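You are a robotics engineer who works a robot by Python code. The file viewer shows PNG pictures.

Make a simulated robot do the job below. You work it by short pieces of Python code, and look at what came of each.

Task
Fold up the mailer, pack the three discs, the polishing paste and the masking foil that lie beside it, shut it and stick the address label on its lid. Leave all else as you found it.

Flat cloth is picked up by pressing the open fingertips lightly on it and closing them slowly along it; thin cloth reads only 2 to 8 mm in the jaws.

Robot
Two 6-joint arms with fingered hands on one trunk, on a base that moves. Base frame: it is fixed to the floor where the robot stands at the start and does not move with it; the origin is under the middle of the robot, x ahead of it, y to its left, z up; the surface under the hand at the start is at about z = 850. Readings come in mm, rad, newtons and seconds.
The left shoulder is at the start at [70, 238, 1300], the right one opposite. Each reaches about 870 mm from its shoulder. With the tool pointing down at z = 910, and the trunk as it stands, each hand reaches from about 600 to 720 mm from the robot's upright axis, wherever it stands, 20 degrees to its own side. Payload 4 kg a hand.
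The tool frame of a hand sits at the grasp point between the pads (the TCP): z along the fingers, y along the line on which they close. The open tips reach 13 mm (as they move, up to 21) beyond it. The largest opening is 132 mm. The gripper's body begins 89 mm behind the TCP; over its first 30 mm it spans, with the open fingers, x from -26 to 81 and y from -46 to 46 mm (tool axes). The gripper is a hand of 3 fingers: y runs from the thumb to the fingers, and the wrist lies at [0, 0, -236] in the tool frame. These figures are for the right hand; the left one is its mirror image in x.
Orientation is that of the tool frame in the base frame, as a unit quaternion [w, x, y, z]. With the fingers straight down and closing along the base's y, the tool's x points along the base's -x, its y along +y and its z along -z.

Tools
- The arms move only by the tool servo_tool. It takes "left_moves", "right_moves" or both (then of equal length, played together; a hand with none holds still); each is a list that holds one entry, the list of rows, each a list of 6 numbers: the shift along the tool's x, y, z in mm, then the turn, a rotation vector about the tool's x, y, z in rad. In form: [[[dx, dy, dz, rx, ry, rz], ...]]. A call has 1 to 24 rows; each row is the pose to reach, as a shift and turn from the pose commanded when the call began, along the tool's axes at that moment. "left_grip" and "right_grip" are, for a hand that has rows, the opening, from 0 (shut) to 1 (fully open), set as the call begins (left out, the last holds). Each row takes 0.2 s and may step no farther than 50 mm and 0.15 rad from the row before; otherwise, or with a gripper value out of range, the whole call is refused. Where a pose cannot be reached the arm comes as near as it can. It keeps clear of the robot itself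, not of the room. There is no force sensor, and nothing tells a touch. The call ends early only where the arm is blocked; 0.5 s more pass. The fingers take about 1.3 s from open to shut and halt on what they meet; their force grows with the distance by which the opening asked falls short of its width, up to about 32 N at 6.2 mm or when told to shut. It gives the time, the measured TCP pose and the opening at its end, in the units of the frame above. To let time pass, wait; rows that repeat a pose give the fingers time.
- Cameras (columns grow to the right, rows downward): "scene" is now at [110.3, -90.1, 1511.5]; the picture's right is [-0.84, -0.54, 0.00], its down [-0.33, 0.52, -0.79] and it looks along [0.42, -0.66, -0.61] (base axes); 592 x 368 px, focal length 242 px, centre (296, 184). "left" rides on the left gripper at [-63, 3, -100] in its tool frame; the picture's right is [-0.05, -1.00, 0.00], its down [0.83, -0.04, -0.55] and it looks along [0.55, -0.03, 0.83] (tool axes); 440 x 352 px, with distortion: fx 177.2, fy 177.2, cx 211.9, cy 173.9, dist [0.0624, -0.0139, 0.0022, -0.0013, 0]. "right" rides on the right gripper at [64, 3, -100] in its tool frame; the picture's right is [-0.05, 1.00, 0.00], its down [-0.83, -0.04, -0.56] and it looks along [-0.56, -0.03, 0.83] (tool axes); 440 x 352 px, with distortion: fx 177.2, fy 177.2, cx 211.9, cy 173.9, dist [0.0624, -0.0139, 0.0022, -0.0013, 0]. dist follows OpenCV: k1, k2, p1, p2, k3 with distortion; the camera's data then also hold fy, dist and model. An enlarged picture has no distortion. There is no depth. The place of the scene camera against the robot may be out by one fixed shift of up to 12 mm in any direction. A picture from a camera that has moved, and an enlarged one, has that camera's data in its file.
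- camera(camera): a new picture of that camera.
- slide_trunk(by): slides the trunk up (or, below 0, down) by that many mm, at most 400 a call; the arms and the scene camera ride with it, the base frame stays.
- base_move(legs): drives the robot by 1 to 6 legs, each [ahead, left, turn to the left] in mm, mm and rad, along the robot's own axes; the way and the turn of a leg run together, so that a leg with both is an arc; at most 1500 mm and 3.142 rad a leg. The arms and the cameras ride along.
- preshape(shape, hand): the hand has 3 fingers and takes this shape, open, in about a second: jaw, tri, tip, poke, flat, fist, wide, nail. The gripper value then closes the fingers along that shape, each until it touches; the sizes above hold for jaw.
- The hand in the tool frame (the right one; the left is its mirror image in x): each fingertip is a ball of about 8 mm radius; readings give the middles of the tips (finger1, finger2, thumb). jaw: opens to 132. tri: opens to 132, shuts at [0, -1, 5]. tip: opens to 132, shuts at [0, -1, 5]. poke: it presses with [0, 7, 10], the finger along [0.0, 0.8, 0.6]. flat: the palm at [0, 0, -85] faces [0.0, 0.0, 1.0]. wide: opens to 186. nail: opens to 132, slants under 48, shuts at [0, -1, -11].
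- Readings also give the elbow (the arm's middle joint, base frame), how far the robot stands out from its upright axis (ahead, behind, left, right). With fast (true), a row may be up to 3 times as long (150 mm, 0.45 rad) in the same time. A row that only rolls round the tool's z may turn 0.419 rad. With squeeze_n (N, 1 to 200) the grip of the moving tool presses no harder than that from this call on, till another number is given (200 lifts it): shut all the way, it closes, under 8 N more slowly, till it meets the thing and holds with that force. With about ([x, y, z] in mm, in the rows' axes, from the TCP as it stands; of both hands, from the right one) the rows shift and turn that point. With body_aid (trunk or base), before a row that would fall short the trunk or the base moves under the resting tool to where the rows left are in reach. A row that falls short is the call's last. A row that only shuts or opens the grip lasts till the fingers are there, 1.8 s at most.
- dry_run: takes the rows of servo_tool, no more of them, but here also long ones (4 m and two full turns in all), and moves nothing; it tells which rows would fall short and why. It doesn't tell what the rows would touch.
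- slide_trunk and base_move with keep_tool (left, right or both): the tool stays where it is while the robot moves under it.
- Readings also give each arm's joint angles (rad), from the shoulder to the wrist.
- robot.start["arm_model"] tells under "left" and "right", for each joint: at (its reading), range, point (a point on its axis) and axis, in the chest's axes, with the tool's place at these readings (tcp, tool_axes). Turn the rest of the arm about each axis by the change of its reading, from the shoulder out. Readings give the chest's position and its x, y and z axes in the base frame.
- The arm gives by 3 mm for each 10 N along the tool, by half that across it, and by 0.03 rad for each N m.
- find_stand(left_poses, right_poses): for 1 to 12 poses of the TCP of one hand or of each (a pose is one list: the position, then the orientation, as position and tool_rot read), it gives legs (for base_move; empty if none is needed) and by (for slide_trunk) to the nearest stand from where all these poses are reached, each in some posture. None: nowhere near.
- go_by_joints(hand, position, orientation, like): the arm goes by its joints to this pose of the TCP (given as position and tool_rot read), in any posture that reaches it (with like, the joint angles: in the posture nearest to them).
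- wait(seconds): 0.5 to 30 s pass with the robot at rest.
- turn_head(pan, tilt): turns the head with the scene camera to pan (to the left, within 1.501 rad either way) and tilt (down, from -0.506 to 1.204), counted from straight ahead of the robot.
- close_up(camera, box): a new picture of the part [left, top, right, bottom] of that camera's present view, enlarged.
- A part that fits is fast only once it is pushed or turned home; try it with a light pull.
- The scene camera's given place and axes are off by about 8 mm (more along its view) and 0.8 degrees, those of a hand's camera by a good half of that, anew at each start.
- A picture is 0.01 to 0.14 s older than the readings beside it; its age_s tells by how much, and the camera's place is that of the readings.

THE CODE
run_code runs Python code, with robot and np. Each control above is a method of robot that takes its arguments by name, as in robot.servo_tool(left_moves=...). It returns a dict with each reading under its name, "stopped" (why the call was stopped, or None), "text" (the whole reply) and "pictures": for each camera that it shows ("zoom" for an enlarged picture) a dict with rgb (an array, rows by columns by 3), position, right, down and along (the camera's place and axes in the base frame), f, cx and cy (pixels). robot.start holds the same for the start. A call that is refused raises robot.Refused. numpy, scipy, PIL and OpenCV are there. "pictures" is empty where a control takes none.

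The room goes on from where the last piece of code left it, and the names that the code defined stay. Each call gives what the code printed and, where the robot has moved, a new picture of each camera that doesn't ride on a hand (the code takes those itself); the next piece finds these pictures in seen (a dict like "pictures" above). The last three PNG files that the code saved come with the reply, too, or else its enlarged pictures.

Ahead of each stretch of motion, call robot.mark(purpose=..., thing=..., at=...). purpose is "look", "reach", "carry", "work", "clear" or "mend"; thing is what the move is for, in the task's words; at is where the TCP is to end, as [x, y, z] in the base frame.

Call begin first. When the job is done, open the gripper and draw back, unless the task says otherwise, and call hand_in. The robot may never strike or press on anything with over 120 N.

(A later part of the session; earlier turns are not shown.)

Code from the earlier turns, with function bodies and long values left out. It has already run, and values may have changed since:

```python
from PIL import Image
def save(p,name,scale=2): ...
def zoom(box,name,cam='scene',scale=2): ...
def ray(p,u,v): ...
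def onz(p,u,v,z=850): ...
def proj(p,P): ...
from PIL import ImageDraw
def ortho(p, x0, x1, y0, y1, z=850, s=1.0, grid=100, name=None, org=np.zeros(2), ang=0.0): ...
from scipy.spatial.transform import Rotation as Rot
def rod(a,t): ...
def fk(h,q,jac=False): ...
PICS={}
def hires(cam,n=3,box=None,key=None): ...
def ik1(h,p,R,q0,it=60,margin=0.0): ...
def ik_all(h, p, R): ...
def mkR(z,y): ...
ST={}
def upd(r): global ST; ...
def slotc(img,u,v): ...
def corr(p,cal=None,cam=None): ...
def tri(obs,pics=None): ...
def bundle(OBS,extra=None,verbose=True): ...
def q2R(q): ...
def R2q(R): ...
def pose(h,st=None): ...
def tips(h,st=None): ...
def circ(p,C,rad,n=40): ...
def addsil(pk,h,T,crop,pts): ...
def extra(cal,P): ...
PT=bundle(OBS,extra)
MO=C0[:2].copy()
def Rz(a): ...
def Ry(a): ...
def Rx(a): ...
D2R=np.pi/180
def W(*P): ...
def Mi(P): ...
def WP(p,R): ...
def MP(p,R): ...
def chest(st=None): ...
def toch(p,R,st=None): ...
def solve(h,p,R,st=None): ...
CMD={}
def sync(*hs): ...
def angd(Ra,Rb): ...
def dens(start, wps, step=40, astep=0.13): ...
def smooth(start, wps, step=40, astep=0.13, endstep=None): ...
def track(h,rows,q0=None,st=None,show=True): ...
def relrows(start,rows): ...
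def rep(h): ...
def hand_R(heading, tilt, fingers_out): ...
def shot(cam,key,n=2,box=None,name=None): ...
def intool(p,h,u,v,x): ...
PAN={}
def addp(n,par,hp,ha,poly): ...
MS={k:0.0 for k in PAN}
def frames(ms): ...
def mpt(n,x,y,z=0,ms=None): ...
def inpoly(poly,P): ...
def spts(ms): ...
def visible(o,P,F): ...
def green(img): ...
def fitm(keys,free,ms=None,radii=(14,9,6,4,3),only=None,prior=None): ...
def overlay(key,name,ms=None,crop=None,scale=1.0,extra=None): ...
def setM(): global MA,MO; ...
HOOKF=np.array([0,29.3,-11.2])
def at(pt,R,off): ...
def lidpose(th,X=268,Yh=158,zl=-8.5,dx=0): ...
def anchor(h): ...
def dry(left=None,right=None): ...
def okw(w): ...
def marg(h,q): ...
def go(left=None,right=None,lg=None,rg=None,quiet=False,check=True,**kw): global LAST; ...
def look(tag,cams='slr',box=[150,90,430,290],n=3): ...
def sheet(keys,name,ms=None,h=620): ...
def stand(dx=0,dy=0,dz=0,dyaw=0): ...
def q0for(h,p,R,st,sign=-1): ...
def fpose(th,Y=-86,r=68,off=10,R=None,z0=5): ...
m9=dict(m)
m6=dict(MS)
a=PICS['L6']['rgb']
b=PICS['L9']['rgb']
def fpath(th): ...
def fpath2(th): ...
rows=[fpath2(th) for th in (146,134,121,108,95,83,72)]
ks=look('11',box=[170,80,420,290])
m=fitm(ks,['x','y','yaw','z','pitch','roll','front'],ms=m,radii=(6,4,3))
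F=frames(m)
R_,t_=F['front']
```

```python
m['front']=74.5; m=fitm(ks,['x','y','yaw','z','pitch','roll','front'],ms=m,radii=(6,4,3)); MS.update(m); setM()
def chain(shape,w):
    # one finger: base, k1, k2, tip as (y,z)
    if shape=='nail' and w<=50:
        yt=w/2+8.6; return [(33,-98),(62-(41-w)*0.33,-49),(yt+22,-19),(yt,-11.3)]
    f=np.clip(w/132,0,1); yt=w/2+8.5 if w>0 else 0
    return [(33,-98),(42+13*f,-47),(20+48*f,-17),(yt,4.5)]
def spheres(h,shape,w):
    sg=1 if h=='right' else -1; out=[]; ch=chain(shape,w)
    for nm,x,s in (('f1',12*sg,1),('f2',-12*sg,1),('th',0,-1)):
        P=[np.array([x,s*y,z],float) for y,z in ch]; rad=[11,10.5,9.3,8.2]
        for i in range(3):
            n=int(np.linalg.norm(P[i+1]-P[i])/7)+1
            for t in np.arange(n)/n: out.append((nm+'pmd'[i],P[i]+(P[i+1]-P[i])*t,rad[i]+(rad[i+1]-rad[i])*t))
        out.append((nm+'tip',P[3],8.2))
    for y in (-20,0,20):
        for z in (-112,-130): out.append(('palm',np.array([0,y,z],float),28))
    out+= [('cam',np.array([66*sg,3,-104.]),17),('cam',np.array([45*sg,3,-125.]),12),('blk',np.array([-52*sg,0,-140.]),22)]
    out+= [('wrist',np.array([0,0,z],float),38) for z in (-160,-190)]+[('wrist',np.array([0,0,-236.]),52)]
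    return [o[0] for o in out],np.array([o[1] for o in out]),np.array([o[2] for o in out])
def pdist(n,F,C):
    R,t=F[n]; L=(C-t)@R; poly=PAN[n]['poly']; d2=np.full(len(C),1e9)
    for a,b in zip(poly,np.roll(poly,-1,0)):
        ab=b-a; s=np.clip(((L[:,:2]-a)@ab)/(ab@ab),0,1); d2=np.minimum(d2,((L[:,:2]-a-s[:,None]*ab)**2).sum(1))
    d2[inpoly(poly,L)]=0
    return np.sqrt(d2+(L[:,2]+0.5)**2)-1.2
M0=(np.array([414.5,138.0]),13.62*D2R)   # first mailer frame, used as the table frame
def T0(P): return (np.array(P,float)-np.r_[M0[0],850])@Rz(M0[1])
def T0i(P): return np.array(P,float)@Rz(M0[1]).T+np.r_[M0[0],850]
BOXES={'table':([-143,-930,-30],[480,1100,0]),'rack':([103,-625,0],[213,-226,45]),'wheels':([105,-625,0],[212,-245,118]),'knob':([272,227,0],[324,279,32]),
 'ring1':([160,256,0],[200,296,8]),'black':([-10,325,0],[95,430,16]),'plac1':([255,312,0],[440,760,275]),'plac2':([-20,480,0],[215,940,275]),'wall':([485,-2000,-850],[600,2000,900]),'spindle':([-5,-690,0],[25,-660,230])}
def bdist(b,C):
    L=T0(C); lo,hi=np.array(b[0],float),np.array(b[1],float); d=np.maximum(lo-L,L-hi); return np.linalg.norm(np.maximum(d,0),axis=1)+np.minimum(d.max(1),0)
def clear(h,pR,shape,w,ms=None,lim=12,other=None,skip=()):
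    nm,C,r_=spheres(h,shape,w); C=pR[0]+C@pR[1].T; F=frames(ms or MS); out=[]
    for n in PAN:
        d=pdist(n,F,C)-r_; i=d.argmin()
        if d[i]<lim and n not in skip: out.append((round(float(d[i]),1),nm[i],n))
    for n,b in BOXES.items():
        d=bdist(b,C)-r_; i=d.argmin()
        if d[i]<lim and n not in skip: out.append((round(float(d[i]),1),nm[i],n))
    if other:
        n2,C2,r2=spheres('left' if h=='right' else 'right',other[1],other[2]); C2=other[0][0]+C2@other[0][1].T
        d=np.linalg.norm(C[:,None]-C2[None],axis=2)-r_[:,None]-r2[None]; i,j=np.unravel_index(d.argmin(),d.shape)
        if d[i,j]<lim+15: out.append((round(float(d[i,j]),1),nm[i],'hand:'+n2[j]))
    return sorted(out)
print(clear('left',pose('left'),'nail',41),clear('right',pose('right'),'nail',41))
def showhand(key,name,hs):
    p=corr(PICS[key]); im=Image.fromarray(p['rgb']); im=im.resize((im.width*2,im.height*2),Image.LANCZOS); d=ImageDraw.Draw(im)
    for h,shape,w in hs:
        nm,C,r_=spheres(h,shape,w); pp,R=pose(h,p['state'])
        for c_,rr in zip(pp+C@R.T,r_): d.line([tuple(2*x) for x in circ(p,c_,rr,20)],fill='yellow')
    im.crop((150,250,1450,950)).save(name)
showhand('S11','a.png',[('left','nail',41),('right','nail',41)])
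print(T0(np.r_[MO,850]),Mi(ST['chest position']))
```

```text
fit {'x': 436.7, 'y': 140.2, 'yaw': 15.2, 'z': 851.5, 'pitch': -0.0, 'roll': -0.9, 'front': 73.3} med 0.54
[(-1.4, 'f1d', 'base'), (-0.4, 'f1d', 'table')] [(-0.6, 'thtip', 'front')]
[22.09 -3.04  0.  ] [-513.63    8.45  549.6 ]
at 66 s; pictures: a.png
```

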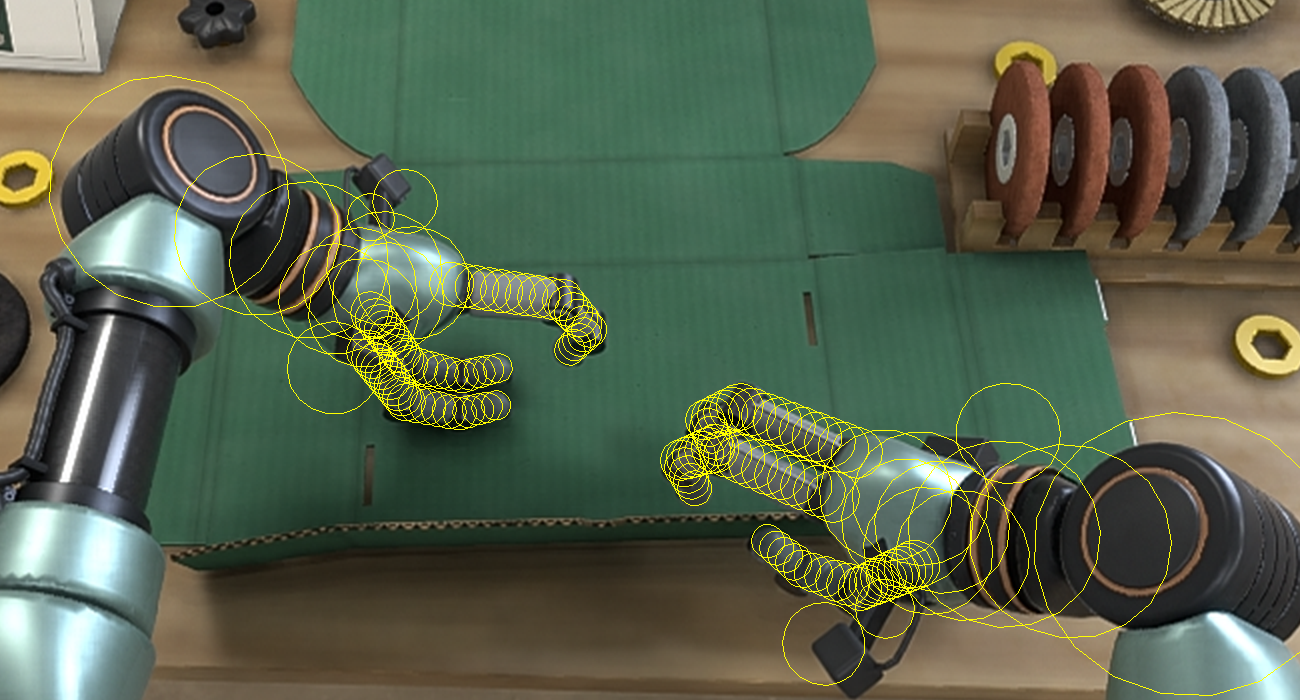

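```python
_sph=spheres
def spheres(h,shape,w):
    nm,C,r_=_sph(h,shape,w); i=nm.index('blk'); sg=1 if h=='right' else -1
    C[i]=[-38*sg,0,-130]; r_[i]=17; i=nm.index('cam'); C[i]=[68*sg,3,-110]; r_[i]=18; r_[-1]=46; return nm,C,r_
PINCH=np.array([0,0,-11.])
def wallpinch(th,Y=-45,r=58,gam=45):
    t=th*D2R; u=np.array([-np.cos(t),0,np.sin(t)]); n=np.array([np.sin(t),0,np.cos(t)])
    R=mkR(-u*np.cos(gam*D2R)+np.array([0,1,0])*np.sin(gam*D2R),n)
    return at(np.array([-90,Y,2])+r*u,R,PINCH)
def clr(h,rows,shape,w,ms=None,every=1,**kw):
    for i,pR in enumerate(rows):
        if i%every==0 or i==len(rows)-1:
            c_=clear(h,pR,shape,w,ms[i] if isinstance(ms,list) else ms,**kw)
            if c_: print(' ',i,c_[:4])
p1,R1=wallpinch(72,Y=-48,gam=46)
rows=smooth(CMD['right'],[WP(p1,R1)],step=12,astep=0.13); track('right',rows)
clr('right',rows,'nail',41,other=(pose('left'),'nail',41))
```

```text
right rows 8 err 0.0 min margin 0.03 at 2 [-0.24 -0.11  0.    1.88  0.67 -1.34 -0.82] max step 0.13 end [-0.15 -0.1   0.    1.74  0.74 -1.4  -0.25]
  0 [(5.3, 'thtip', 'front')]
  1 [(8.5, 'thtip', 'front')]
  2 [(11.5, 'thtip', 'front')]
at 66 s; pictures: none, as the robot has not moved
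```

```python
robot.mark(purpose='reach',thing='mailer front wall',at=rows[-1][0].round().tolist())
go(right=rows)
ks=look('12',cams='sr',box=[170,80,420,290])
m=dict(MS); m.update(front=68); m=fitm(ks,['front'],ms=m,radii=(25,14,9,6,4,3),only=['front','feL','feR'])
m=fitm(ks,['x','y','yaw','z','pitch','roll','front'],ms=m,radii=(6,4,3))
sheet(['S12','R12'],'a.png',m)
```

```text
right t 67.8 M pos [-104.5  -40.    49.2] err [ 1.   0.1 -0.7] rot err [-0.001, 0.003, 0.003] w 41.8 tips [[-82.4, -39.5, 73.5], [-76.1, -55.8, 57.8], [-135.2, -48.5, 47.9]]
fit {'front': 74.5} med 0.55
fit {'x': 438.3, 'y': 139.3, 'yaw': 15.4, 'z': 851.6, 'pitch': 0.4, 'roll': 0.1, 'front': 74.2} med 0.53
at 68 s; pictures: scene, a.png
```

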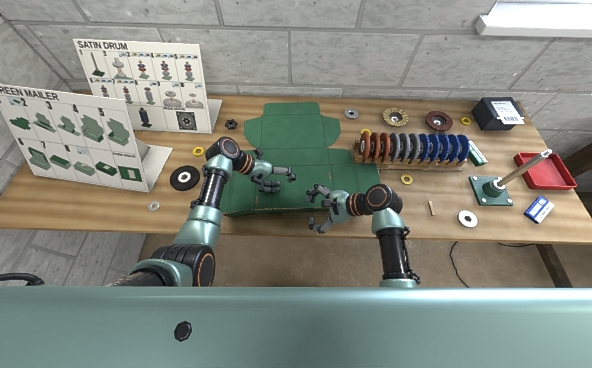

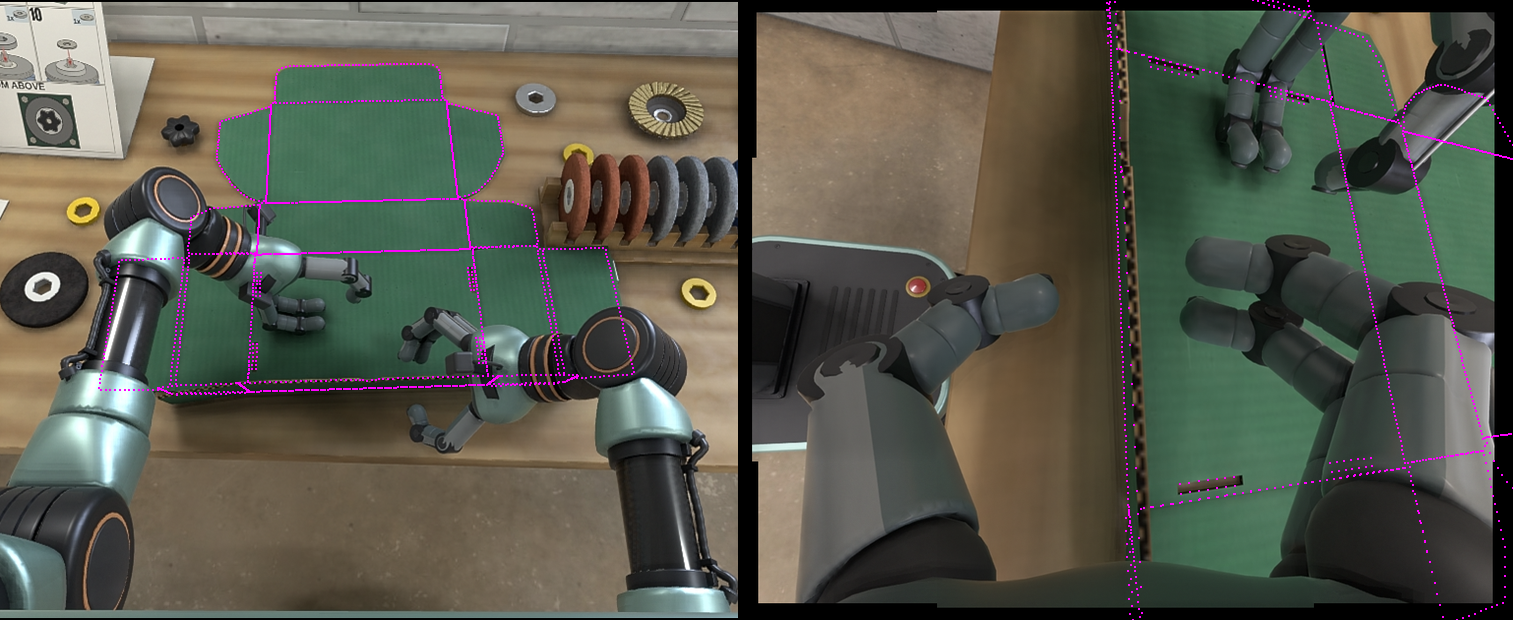

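```python
MS.update(front=74.3)
robot.mark(purpose='reach',thing='mailer front wall',at=CMD['right'][0].round().tolist())
go(right=[CMD['right']],rg=0,squeeze_n=25); print(ST['right_fingertips'])
# target: flat, parallel to the table's edge, 50 mm nearer
c_=T0i([-28,4,0]); MT=dict(MS); MT.update(x=c_[0],y=c_[1],yaw=12.2,z=851.5,pitch=0,roll=0)
def lifted(ms,h):
    m=dict(ms); a=np.arcsin(h/507.); m['pitch']=-np.degrees(a)
    f=Rz(ms['yaw']*D2R)@np.array([-90,0,0.])+[ms['x'],ms['y'],ms['z']+h]
    c=f+Rz(ms['yaw']*D2R)@np.array([90*np.cos(a),0,-90*np.sin(a)]); m.update(x=c[0],y=c[1],z=c[2]); return m
def inframe(ms,pR):
    R=Rz(ms['yaw']*D2R); return R@pR[0]+[ms['x'],ms['y'],850],R@pR[1]
def lidhook(th,X=232,Yh=152):
    f=np.clip((th-10)/125,0,1); g=np.clip((th-10)/70,0,1)
    Rl=Ry(-th*D2R); R=Ry(-(th-25*f)*D2R)@hand_R(-60-45*g,48+42*f,True)
    return at(np.array([90,0,1.5])+Rl@np.array([X-90+25*g,Yh,-10.3]),R,HOOKF)
for st in (ST,stand(50,40),stand(60,40,-30)):
    ths=list(range(14,141,7)); rows=[inframe(MT,lidhook(t)) for t in ths]
    try: Q,_=track('left',rows,q0for('left',*rows[0],st),st)
    except Exception as e: print('no',e)
print(Q[::3].round(2))
mss=[dict(MT,back=t) for t in ths]; clr('left',rows,'nail',41,mss,every=2)
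```

```text
right t 70.1 M pos [-103.5  -41.4   49. ] err [ 2.  -1.3 -0.9] rot err [-0.003, -0.002, 0.007] w 0.0 tips [[-104.6, -41.4, 66.3], [-97.7, -57.9, 49.6], [-115.8, -50.9, 54.8]]
[[12.0, 4.4, -11.7], [-12.4, 5.6, -11.1], [0.1, -9.9, -13.3]]
no list index out of range
left rows 19 err 0.0 min margin 0.18 at 0 [ 0.5   0.04  0.    0.82  1.06 -0.95  1.43] max step 0.18 end [-0.21  0.31  0.    1.59  1.67 -1.43 -0.61]
left rows 19 err 0.0 min margin 0.18 at 0 [ 0.41  0.04  0.    1.04  0.98 -1.02  1.58] max step 0.18 end [-0.26  0.36  0.    1.72  1.7  -1.4  -0.53]
[[ 0.41  0.04  0.    1.04  0.98 -1.02  1.58]
 [ 0.35  0.11  0.    1.17  1.26 -1.14  1.15]
 [ 0.29  0.17  0.    1.32  1.4  -1.31  0.84]
 [ 0.21  0.23  0.    1.54  1.42 -1.45  0.62]
 [ 0.02  0.31  0.    1.71  1.56 -1.43  0.32]
 [-0.14  0.36  0.    1.76  1.67 -1.41 -0.07]
 [-0.26  0.36  0.    1.72  1.7  -1.4  -0.53]]
  0 [(0.0, 'f2tip', 'duL'), (1.2, 'f2d', 'table')]
  2 [(-0.5, 'f2tip', 'duL')]
  4 [(-1.1, 'f2tip', 'duL')]
  6 [(-1.7, 'f2tip', 'duL')]
  8 [(-2.3, 'f2tip', 'duL')]
  10 [(-2.8, 'f2tip', 'duL')]
  12 [(-3.3, 'f2tip', 'duL')]
  14 [(-3.8, 'f2tip', 'duL')]
  16 [(-4.3, 'f2tip', 'duL')]
  18 [(-4.7, 'f2tip', 'duL'), (2.3, 'thm', 'feL')]
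at 70 s; pictures: scene
```

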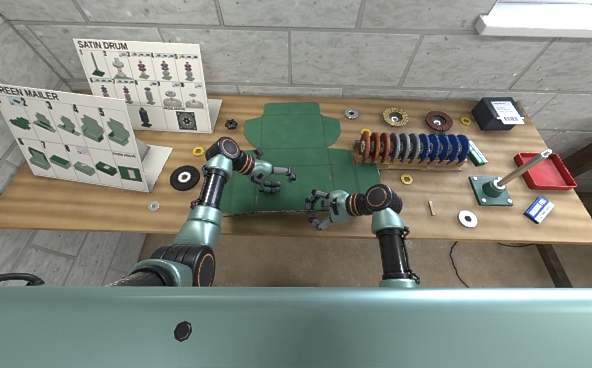

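```python
pl,Rl=MP(*CMD['left'])
RL0=hand_R(-60,48,True)
rowsL=smooth(CMD['left'],[WP(pl+[3,5,30],Rl),WP(*at([70,170,105],RL0,HOOKF))],step=30); track('left',rowsL); clr('left',rowsL[1:],'nail',41)
robot.mark(purpose='reach',thing='mailer lid',at=rowsL[-1][0].round().tolist())
go(left=rowsL)
before=pose('right')
r=upd(robot.base_move(legs=[[52,40,0]],keep_tool='right')); print(r['text'][-700:])
upd(robot.wait(seconds=0.5)); anchor('left'); anchor('right'); print(pose('right')[0]-before[0],ST['right_fingertips']); rep('left')
ks=look('13',cams='sr',box=[170,80,450,290])
m=fitm(ks,['x','y','yaw','z','pitch','roll','front'],radii=(14,9,6,4,3))
sheet(['S13'],'a.png',m)
```

```text
left rows 7 err 0.0 min margin 0.06 at 0 [ 0.31 -0.08  0.    1.25  0.71 -1.54  1.58] max step 0.13 end [ 0.28  0.17  0.    1.45  0.89 -1.3   2.07]
left t 72.0 M pos [ 87.  144.8 116.5] err [ 3.  -1.  -2.8] rot err [-0.008, 0.003, -0.002] w 42.0 tips [[84.0, 174.3, 102.0], [63.0, 162.5, 102.1], [92.4, 135.2, 147.0]]
1, -12.1]]
left_joint angles: [0.278, 0.176, 0.0, 1.449, 0.904, -1.299, 2.058]
left_elbow: [94.6, 394.1, 1103.9]
right_position: [346.6, 73.8, 900.5]
right_tool_rot: [-0.219, 0.502, 0.761, 0.349]
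right_width: 0.0
right_shape: nail
right_fingertips: [[12.0, 4.4, -11.7], [-12.1, 4.7, -10.9], [0.1, -9.9, -13.3]]
right_joint angles: [-0.321, 0.038, 0.0, 1.89, 0.867, -1.37, -0.253]
right_elbow: [34.3, -180.3, 1083.6]
trunk travel left (down, up): [-846.0, 94.0]
robot x, y, heading: [-17.9, 60.7, 0.23]
stands out: [623.0, 255.0, 365.0, 303.0]
chest position: [-17.4, 66.9, 1400.5]
chest axes: [[0.9734, 0.2292, -0.0018], [-0.2292, 0.9734, -0.0004], [0.0016, 0.0008, 1.0]]
head pan, tilt: [0.0, 1.051]
[-2.3  0.1  1.9] [[12.0, 4.4, -11.7], [-12.1, 4.7, -10.9], [0.1, -9.9, -13.3]]
left t 74.3 M pos [139.9 181.2 116.7] err [0. 0. 0.] rot err [0.0, 0.0, 0.0] w 42.0 tips [[136.9, 210.7, 102.4], [115.9, 199.0, 102.4], [145.3, 171.5, 147.2]]
fit {'x': 435.0, 'y': 136.1, 'yaw': 16.0, 'z': 851.6, 'pitch': 0.3, 'roll': 0.6, 'front': 73.0} med 0.52
at 74 s; pictures: scene, a.png
```

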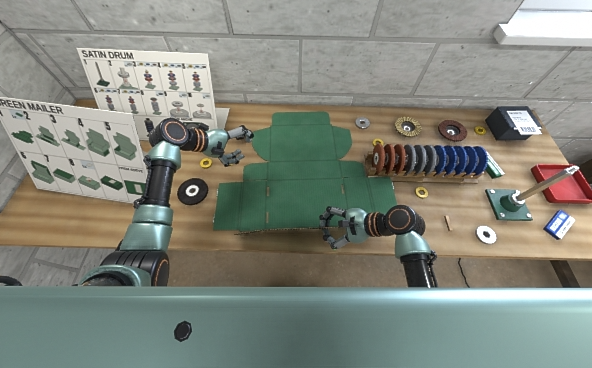

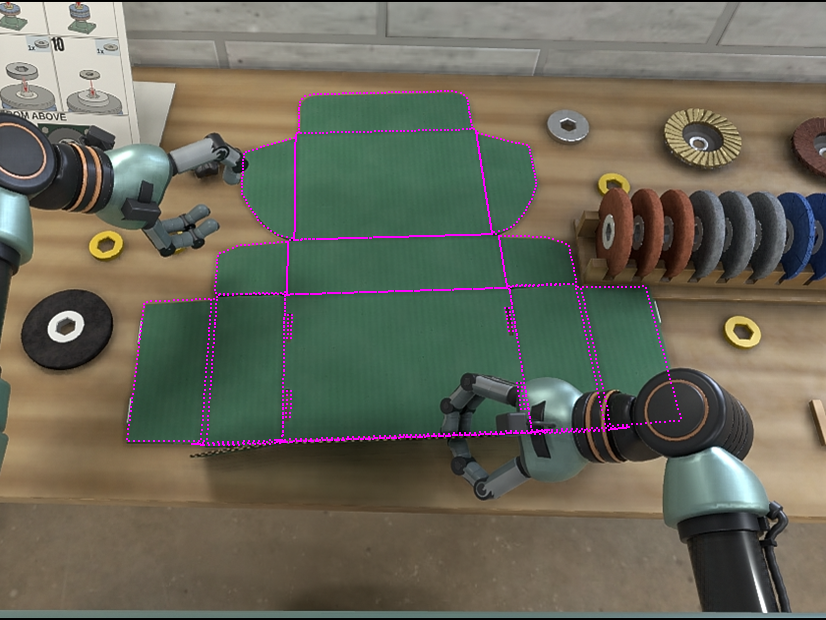

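```python
m=dict(MS); m.update(front=66,roll=-1.5,z=854,ouR=0,ouL=0,back=0)
m=fitm(ks,['x','y','yaw','z','pitch','roll','front'],ms=m,radii=(9,6,4,3))
F=frames(m); R_,t_=F['front']; print('tips in wall frame',(tips('right')-t_)@R_)
sheet(['S13','R13'],'a.png',m)
print(PICS['S13']['position'],PICS['S12']['position'])
for k in ('S3','S12','S13'):
    p=corr(PICS[k]); print(k,proj(p,[PT['yFront'],PT['flG']]).round(1))
ims=[ortho(corr(PICS[k]),20,420,-480,-180,z=856,s=1.3,grid=50,org=M0[0],ang=M0[1]) for k in ('S3','S12','S13')]
Image.fromarray(np.hstack([np.array(i) for i in ims])).save('b.png')
```

```text
fit {'x': 434.4, 'y': 136.7, 'yaw': 15.8, 'z': 852.9, 'pitch': -0.1, 'roll': 0.3, 'front': 71.4} med 0.51
tips in wall frame [[-155.9   -36.49    8.26]
 [-138.16  -52.82    8.35]
 [-148.67  -45.94   -6.13]]
[ 106.6   94.2 1575.8] [  63.7   43.2 1576.1]
S3 [[1234.7  596.5]
 [1060.   380.8]]
S12 [[710.  298.1]
 [544.2 100.1]]
S13 [[754.8 337.4]
 [577.2 127.7]]
at 74 s; pictures: a.png, b.png
```

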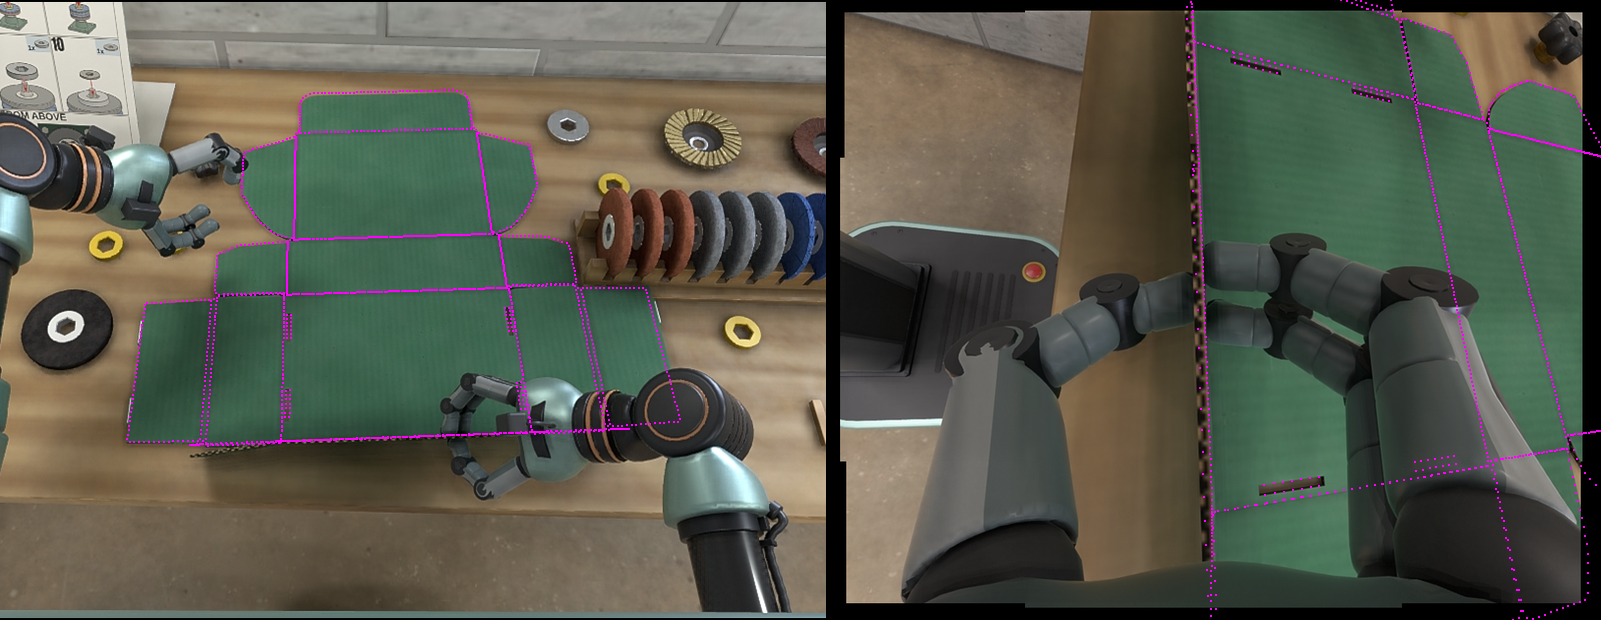

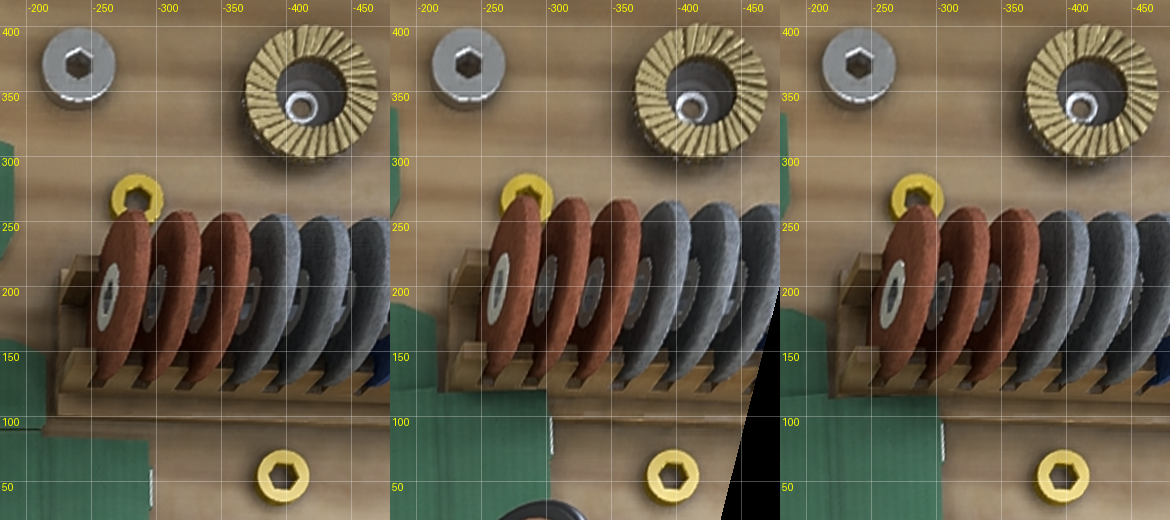

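```python
m.update(feL=-10,ouR=4,roll=0,z=852)
m=fitm(ks,['x','y','yaw','z','pitch','roll','front','feL','ouR','inR'],ms=m,radii=(9,6,4,3))
z1=zoom([200,205,299,266],'z1.png',scale=2)
overlay('S13','a.png',m,crop=(100,330,420,520),scale=3)
```

```text
fit {'x': 434.9, 'y': 136.1, 'yaw': 15.9, 'z': 851.6, 'pitch': -0.0, 'roll': 0.7, 'front': 72.6, 'feL': 179.0, 'ouR': 2.5, 'inR': 5.5} med 0.50
at 74 s; pictures: z1.png, a.png
```

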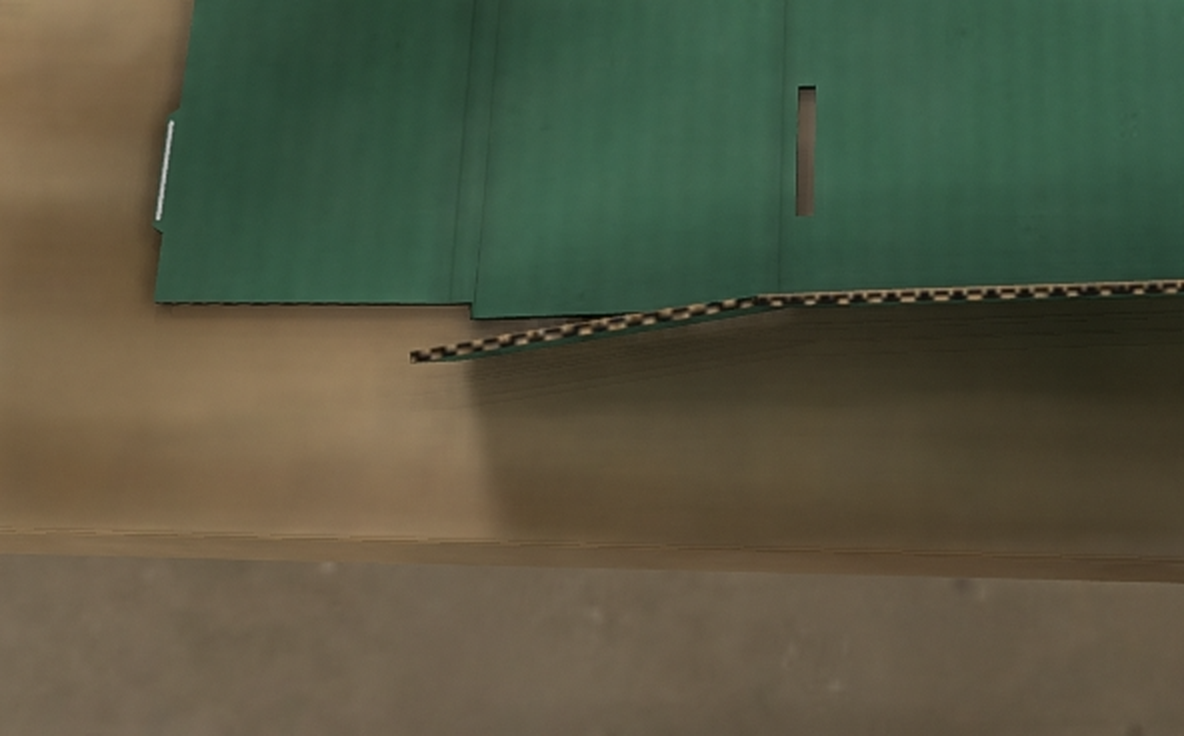

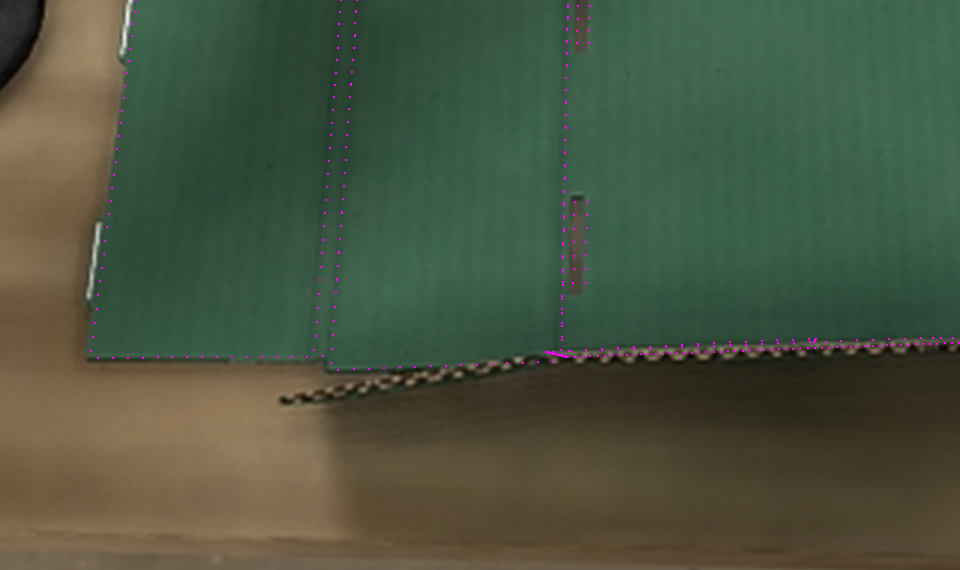

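```python
MS.update(x=434.8,y=136.2,yaw=15.9,z=851.8,pitch=0,roll=0,front=72.5,feL=-9,ouR=0,inR=0,ouL=0,back=0); setM()
MT=dict(MS); c_=T0i([-28,4,0]); MT.update(x=c_[0],y=c_[1],yaw=12.2,z=851.5)
def carry(ms_a,ms_b,pR,n='base'):
    Ra,ta=frames(ms_a)[n]; Rb,tb=frames(ms_b)[n]; T=Rb@Ra.T; return T@(pR[0]-ta)+tb,T@pR[1]
def mix(a,b,f): return {k:a[k]+(b[k]-a[k])*f for k in a}
fs=[.08,.2,.36,.52,.68,.82,.93,1,1,1]; hs=[4,12,25,42,60,78,94,107,115,115]
mss=[lifted(mix(MS,MT,f),h) for f,h in zip(fs,hs)]
GRIP0=(dict(MS),CMD['right'])
rowsR=[carry(MS,m_,CMD['right']) for m_ in mss]
hd=np.array([np.cos(-60*D2R),np.sin(-60*D2R),0])
startL=inframe(MT,at(np.array([232,152,29.])-hd*54,RL0,HOOKF))
midL=inframe(MT,at(np.array([232,152,70.])-hd*70,RL0,HOOKF))
rowsL=smooth(CMD['left'],[midL,startL],step=11); print(len(rowsL))
rowsL+= [rowsL[-1]]*(len(rowsR)-len(rowsL))
track('right',rowsR); track('left',rowsL); clr('left',rowsL,'nail',41,mss+[mss[-1]]*5,lim=10)
print(dry(left=rowsL,right=rowsR)['text'][:200])
```

```text
9
right rows 10 err 0.0 min margin 0.08 at 8 [-0.31 -0.06  0.    2.28  0.76 -1.8   0.21] max step 0.07 end [-0.31 -0.06  0.    2.28  0.76 -1.8   0.21]
left rows 10 err 0.0 min margin 0.25 at 8 [ 0.48  0.11  0.    0.93  0.94 -1.14  1.75] max step 0.07 end [ 0.48  0.11  0.    0.93  0.94 -1.14  1.75]
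  8 [(8.7, 'f1d', 'table')]
  9 [(8.7, 'f1d', 'table')]
every row is in reach
left fingertips at the last pose, as now bent (base frame): [[554.0, 381.0, 879.0], [536.0, 365.0, 879.0], [571.0, 344.0, 924.0]]
right fingertips at the last pose, as now bent (
at 74 s; pictures: scene
```

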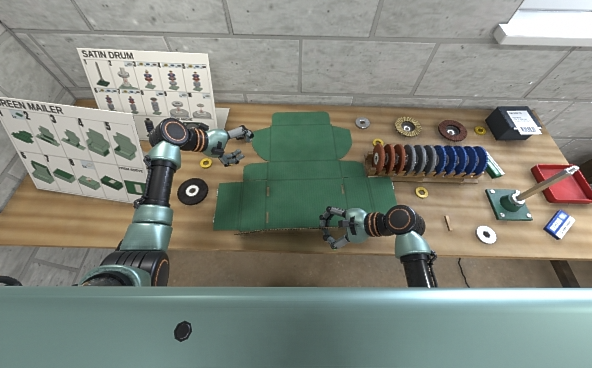

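```python
robot.mark(purpose='work',thing='mailer',at=rowsR[-1][0].round().tolist())
go(left=rowsL,right=rowsR); print(ST['right_fingertips'])
ks=look('14',box=[170,80,450,290])
m=fitm(ks,['x','y','yaw','z','pitch','roll','front','back','lid'],ms=mss[-1],radii=(25,14,9,6,4,3))
sheet(['S14','L14'],'a.png',m)
```

```text
left t 76.6 M pos [184.5 171.1  44.2] err [ 1.6 -1.4  0.9] rot err [-0.005, -0.005, 0.002] w 42.0 tips [[183.5, 200.7, 29.8], [161.7, 190.3, 29.7], [189.1, 161.1, 74.7]]
right t 76.6 M pos [-140.3  -18.1  166.1] err [-0.4 -0.4 -0.8] rot err [-0.002, -0.003, -0.002] w 0.0 tips [[-137.2, -18.0, 182.6], [-136.7, -34.6, 165.5], [-151.7, -26.7, 174.6]]
[[11.8, 4.5, -11.1], [-12.1, 4.7, -10.9], [0.1, -9.9, -13.3]]
fit {'x': 382.4, 'y': 135.9, 'yaw': 12.3, 'z': 943.4, 'pitch': -15.8, 'roll': -0.5, 'front': 70.1, 'back': 2.7, 'lid': 1.3} med 0.51
at 77 s; pictures: scene, a.png
```

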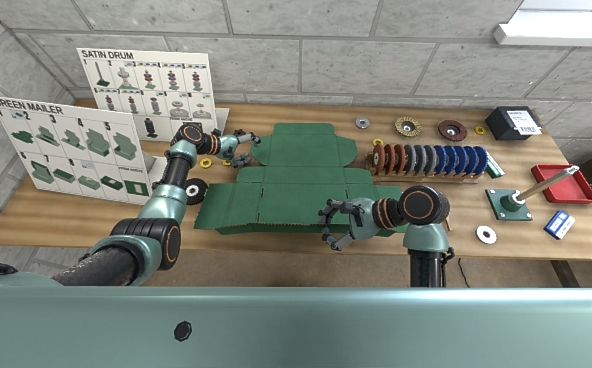

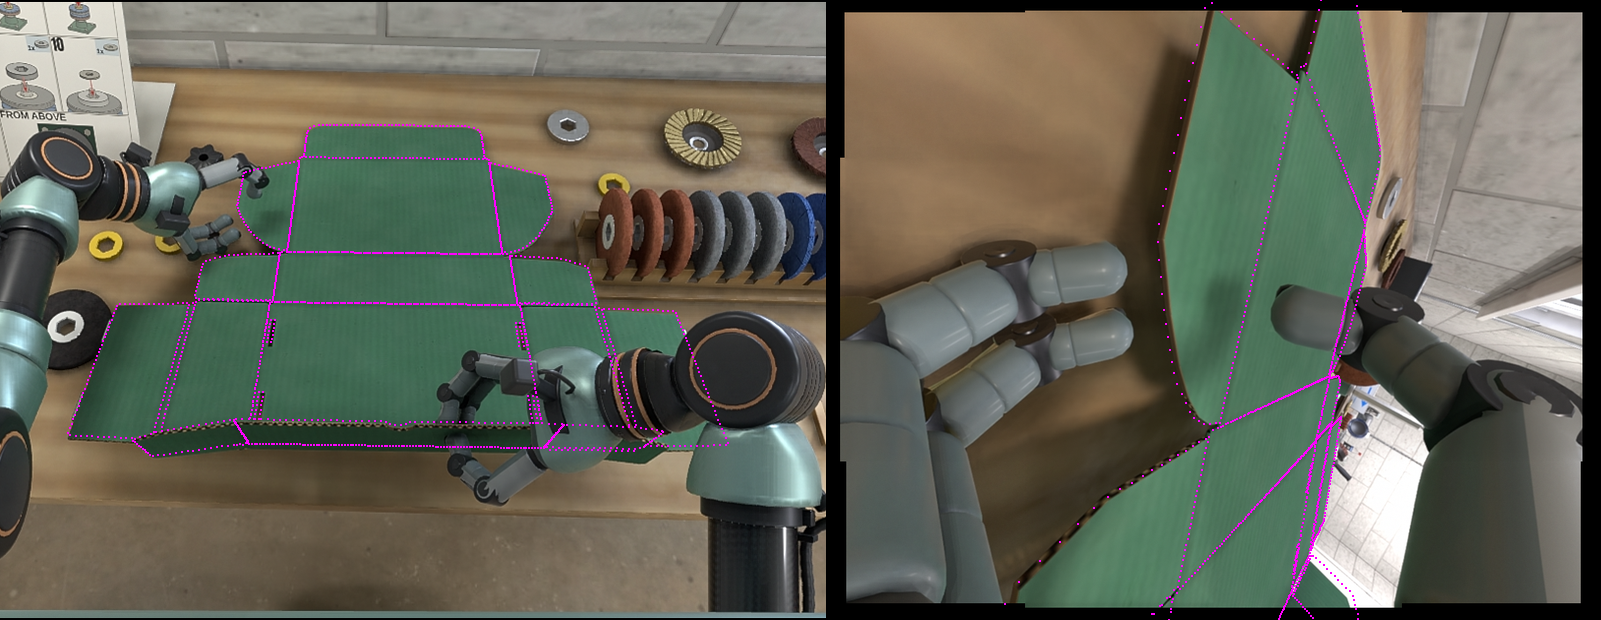

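```python
m14=dict(m); print('flap z at hook',[round(mpt('duL',x,y,0,m14)[2]-850,1) for x,y in ((222,145),(242,159),(222,181),(242,190))])
MT.update(x=MT['x'],y=MT['y'])
mb=lifted(MT,137); rowsR=dens(CMD['right'],[carry(GRIP0[0],mb,GRIP0[1])],step=12)
mpred=dict(m14); mpred.update(z=m14['z']+17.5,pitch=m14['pitch']-2.6)
MO=np.array([MT['x'],MT['y']]); MA=MT['yaw']*D2R
print(Mi(mpt('duL',232,152,0,mpred)),Mi(tips('left')))
endL=at([222,153,27],RL0,HOOKF)
rowsL=[WP(*at(np.array([222,153,27.])-hd*50,RL0,HOOKF))]*2+dens(WP(*at(np.array([222,153,27.])-hd*50,RL0,HOOKF)),[WP(*endL)],step=13)
clr('left',rowsL[1:],'nail',41,mpred,lim=8)
robot.mark(purpose='reach',thing='mailer lid',at=rowsL[-1][0].round().tolist())
go(left=rowsL,right=rowsR)
ks=look('15',cams='sl',box=[170,80,450,290])
m=fitm(ks,['x','y','yaw','z','pitch','roll','back','lid'],ms=mpred,radii=(14,9,6,4,3))
R_,t_=frames(m)['duL']; print('tips in flap frame',(tips('left')-t_)@R_)
sheet(['S15','L15'],'a.png',m,h=500)
```

```text
flap z at hook [np.float64(38.9), np.float64(34.7), np.float64(38.6), np.float64(34.4)]
[218.05 153.88  44.16] [[217.69 202.77  29.8 ]
 [196.67 190.97  29.66]
 [225.83 163.65  74.74]]
  0 [(6.7, 'f1d', 'table')]
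  1 [(6.7, 'f1d', 'table'), (7.7, 'f1tip', 'duL')]
  2 [(5.8, 'f1tip', 'duL'), (6.7, 'f1d', 'table')]
  3 [(4.3, 'f1tip', 'duL'), (6.7, 'f1d', 'table')]
  4 [(2.9, 'f1tip', 'duL'), (6.7, 'f1d', 'table')]
left t 78.3 M pos [237.  128.9  41.4] err [1.  0.1 0.1] rot err [-0.002, -0.004, -0.007] w 42.0 tips [[234.3, 158.5, 27.1], [213.1, 146.9, 26.9], [242.1, 119.1, 71.9]]
right t 78.3 M pos [-89.8 -37.5 188.6] err [-1.1 -1.4 -0.3] rot err [-0.0, -0.002, -0.002] w 0.0 tips [[-86.0, -37.2, 205.0], [-85.7, -54.0, 187.8], [-100.2, -46.3, 196.6]]
fit {'x': 380.1, 'y': 133.2, 'yaw': 12.2, 'z': 959.6, 'pitch': -18.1, 'roll': -0.7, 'back': 2.8, 'lid': 1.1} med 0.81
tips in flap frame [[253.95 159.36 -11.23]
 [233.5  147.83 -16.72]
 [250.51 119.48  33.64]]
at 78 s; pictures: scene, a.png
```

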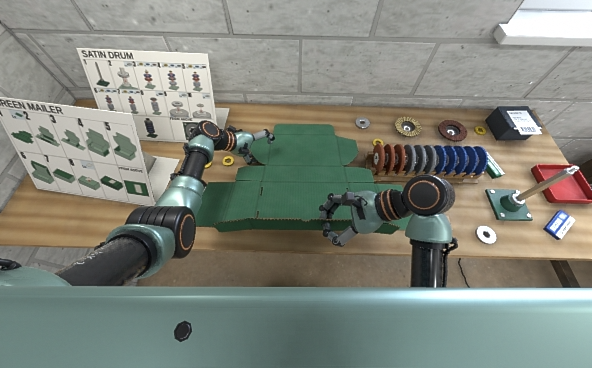

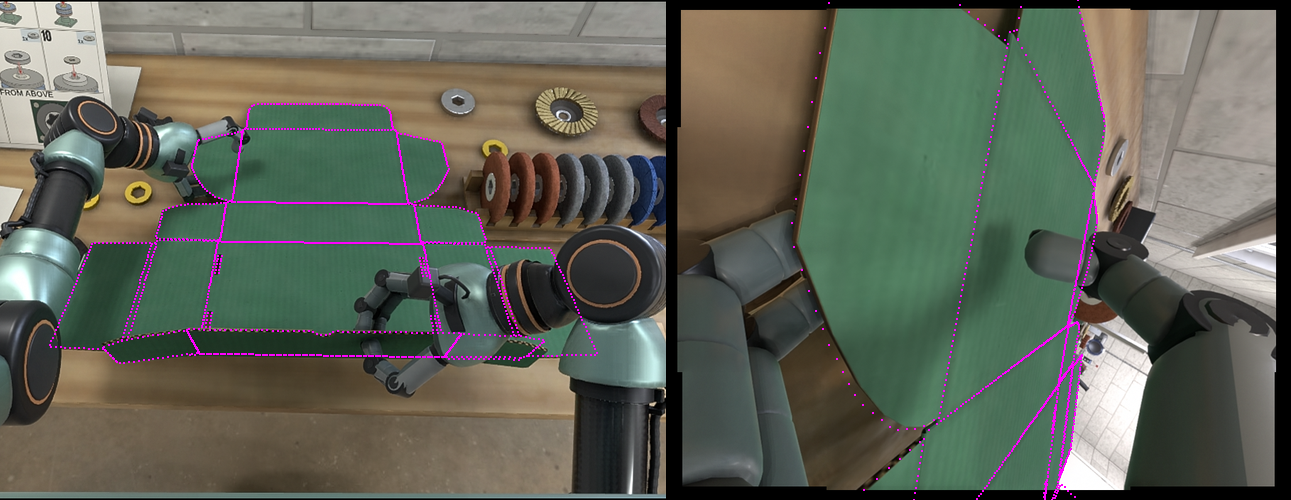

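```python
mb=lifted(MT,3); 
# keep the front crease where it will lie, the base's rear a little up on the hook
Ra,ta=frames(mb)['base']; f0=Ra@[-90,0,0]+ta
mb2=dict(mb); mb2.update(pitch=2.0,roll=0.8); Rb,_=frames(mb2)['base']; c=f0-Rb@[-90,0,0]; mb2.update(x=c[0],y=c[1],z=c[2])
rowsR=dens(CMD['right'],[carry(GRIP0[0],lifted(MT,50),GRIP0[1]),carry(GRIP0[0],lifted(MT,15),GRIP0[1])+(20,),carry(GRIP0[0],mb2,GRIP0[1])+(7,)],step=26); track('right',rowsR)
robot.mark(purpose='carry',thing='mailer',at=rowsR[-1][0].round().tolist())
go(right=rowsR)
robot.mark(purpose='clear',thing='mailer front wall',at=rowsR[-1][0].round().tolist())
go(right=[CMD['right']],rg=30/132); print(ST['right_fingertips']); rep('left')
ks=look('16',box=[170,80,450,290])
m=dict(mb2); m.update(front=74,back=3,lid=-3)
m=fitm(ks,['x','y','yaw','z','pitch','roll','back','lid','front'],ms=m,radii=(20,14,9,6,4,3))
R_,t_=frames(m)['duL']; print('tips in flap frame',(tips('left')-t_)@R_)
sheet(['S16','R16'],'a.png',m,h=500)
```

```text
right rows 8 err 0.0 min margin 0.07 at 0 [-0.31 -0.07  0.    2.28  0.76 -1.8   0.21] max step 0.09 end [-0.53 -0.04  0.    2.02  0.83 -1.27 -0.31]
right t 80.4 M pos [-103.3  -37.4   49.8] err [ 0.8 -0.7 -2.6] rot err [-0.004, -0.005, -0.005] w 0.0 tips [[-105.3, -38.1, 67.3], [-99.2, -53.9, 50.1], [-115.7, -46.3, 54.2]]
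right t 82.0 M pos [-103.5  -37.9   49.5] err [ 0.6 -1.2 -2.9] rot err [0.004, -0.002, -0.002] w 29.1 tips [[-87.6, -38.4, 72.7], [-81.8, -53.7, 56.9], [-129.1, -46.0, 48.5]]
[[11.7, 22.9, -11.4], [-11.0, 23.1, -11.0], [-0.1, -24.3, -11.6]]
left t 82.0 M pos [236.2 128.2  42.2] err [ 0.2 -0.6  0.9] rot err [-0.003, -0.005, -0.007] w 41.6 tips [[233.4, 157.2, 26.5], [212.4, 146.1, 27.7], [241.3, 118.4, 72.7]]
fit {'x': 384.4, 'y': 136.8, 'yaw': 13.0, 'z': 863.5, 'pitch': 2.8, 'roll': 1.8, 'back': 3.3, 'lid': 0.3, 'front': 73.5} med 0.68
tips in flap frame [[236.93 152.13 -11.96]
 [215.98 141.41  -8.11]
 [249.4  114.7   34.3 ]]
at 82 s; pictures: scene, a.png
```

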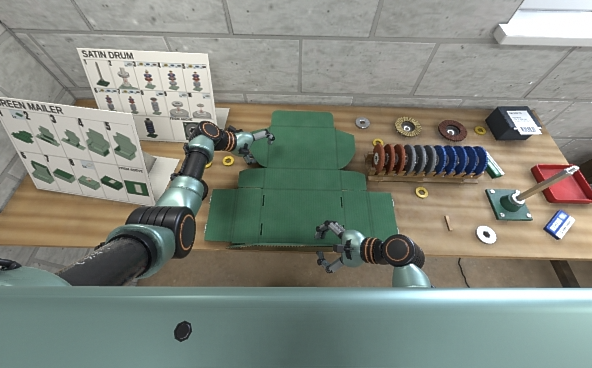

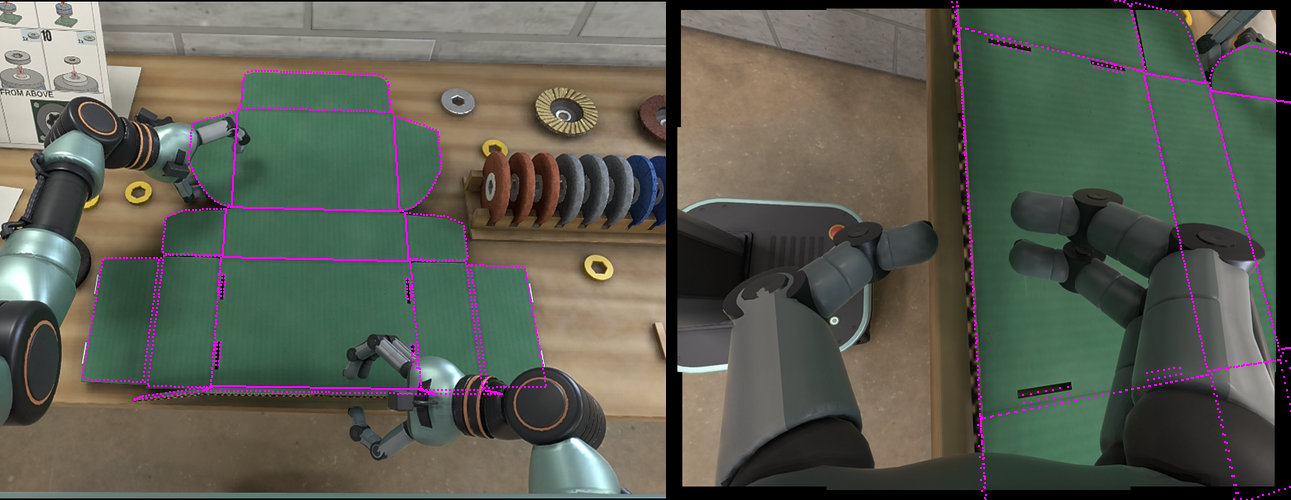

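```python
m16=dict(m); MS.update(m); MS.update(z=851.5,pitch=0,roll=0,back=12,lid=0,front=74); setM()
TH30=np.array([0,-24.3,-11.6])
for hd_,tl,pt in ((90,45,(-42,-72)),(90,48,(-50,-80)),(85,45,(-35,-72)),(90,40,(-42,-80))):
    R=hand_R(hd_,tl,False); pR=WP(*at([pt[0],pt[1],22],R,TH30))
    ok=[th for th in range(120,150) if not [c for c in clear('right',pR,'nail',30,dict(MS,back=th),lim=6) if c[2] in('lid','duR','tuck','back','reR')]]
    print(hd_,tl,pt,'max',max(ok),clear('right',pR,'nail',30,dict(MS,back=100)),[(m_,q.round(2).tolist()) for m_,q in solve('right',*pR) if q[5]<0][:1])
RHd=hand_R(90,45,False)
p0,R0_=MP(*CMD['right'])
rowsR=smooth(CMD['right'],[WP(p0+[-6,-8,48],R0_),WP(*at([-55,-72,100],Rot.from_matrix(R0_).__mul__(Rot.from_rotvec(Rot.from_matrix(R0_.T@RHd).as_rotvec()*0.5)).as_matrix(),TH30)),WP(*at([-40,-72,65],RHd,TH30)),WP(*at([-40,-72,30],RHd,TH30))],step=25,astep=0.14)
track('right',rowsR); clr('right',rowsR,'nail',30,m16,lim=8)
```

```text
Traceback (most recent call last):
  File "code54", line 7, in <module>
    print(hd_,tl,pt,'max',max(ok),clear('right',pR,'nail',30,dict(MS,back=100)),[(m_,q.round(2).tolist()) for m_,q in solve('right',*pR) if q[5]<0][:1])
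                          ~~~^^^^
ValueError: max() iterable argument is empty
at 82 s; pictures: none, as the robot has not moved
```

```python
for hd_,tl,pt in ((90,45,(-42,-72)),(90,48,(-50,-80)),(75,48,(-35,-72)),(90,55,(-52,-85))):
    R=hand_R(hd_,tl,False); pR=WP(*at([pt[0],pt[1],22 if tl<50 else 27],R,TH30))
    print(hd_,tl,pt,[(m_,q.round(2).tolist()) for m_,q in solve('right',*pR) if q[5]<0][:1])
    for th in (115,120,125,130,135): print('  ',th,clear('right',pR,'nail',30,dict(MS,back=th),lim=12,skip=('base','table')))
```

```text
90 45 (-42, -72) [(np.float64(0.14), [-0.15, -0.0, 0.0, 1.71, 0.79, -1.56, -1.57])]
   115 [(-2.5, 'wrist', 'duR')]
   120 [(-16.3, 'wrist', 'duR'), (8.1, 'blk', 'lid')]
   125 [(-24.5, 'wrist', 'duR'), (-0.8, 'blk', 'lid')]
   130 [(-35.5, 'wrist', 'duR'), (-14.6, 'palm', 'lid')]
   135 [(-32.2, 'wrist', 'duR'), (-26.8, 'palm', 'lid')]
90 48 (-50, -80) [(np.float64(0.2), [-0.17, 0.06, 0.0, 1.71, 0.89, -1.54, -1.59])]
   115 [(9.2, 'thm', 'ouR')]
   120 [(1.8, 'wrist', 'duR'), (9.2, 'thm', 'ouR')]
   125 [(-14.1, 'wrist', 'duR'), (9.2, 'thm', 'ouR')]
   130 [(-31.3, 'wrist', 'duR'), (-2.0, 'palm', 'lid'), (9.2, 'thm', 'ouR')]
   135 [(-37.2, 'wrist', 'duR'), (-14.8, 'palm', 'lid'), (9.2, 'thm', 'ouR')]
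75 48 (-35, -72) [(np.float64(0.15), [-0.24, 0.01, 0.0, 1.77, 0.84, -1.34, -1.42])]
   115 []
   120 []
   125 [(-2.2, 'wrist', 'duR'), (10.3, 'palm', 'lid')]
   130 [(-21.4, 'wrist', 'duR'), (-6.0, 'palm', 'lid')]
   135 [(-37.7, 'wrist', 'duR'), (-21.3, 'palm', 'lid')]
90 55 (-52, -85) [(np.float64(0.27), [-0.17, 0.13, 0.0, 1.65, 1.09, -1.51, -1.63])]
   115 [(7.3, 'thm', 'ouR')]
   120 [(7.3, 'thm', 'ouR')]
   125 [(1.9, 'wrist', 'duR'), (7.3, 'thm', 'ouR')]
   130 [(-13.8, 'wrist', 'duR'), (7.3, 'thm', 'ouR'), (8.4, 'palm', 'lid')]
   135 [(-30.5, 'wrist', 'duR'), (-6.0, 'f2p', 'lid'), (7.3, 'thm', 'ouR')]
at 82 s; pictures: none, as the robot has not moved
```

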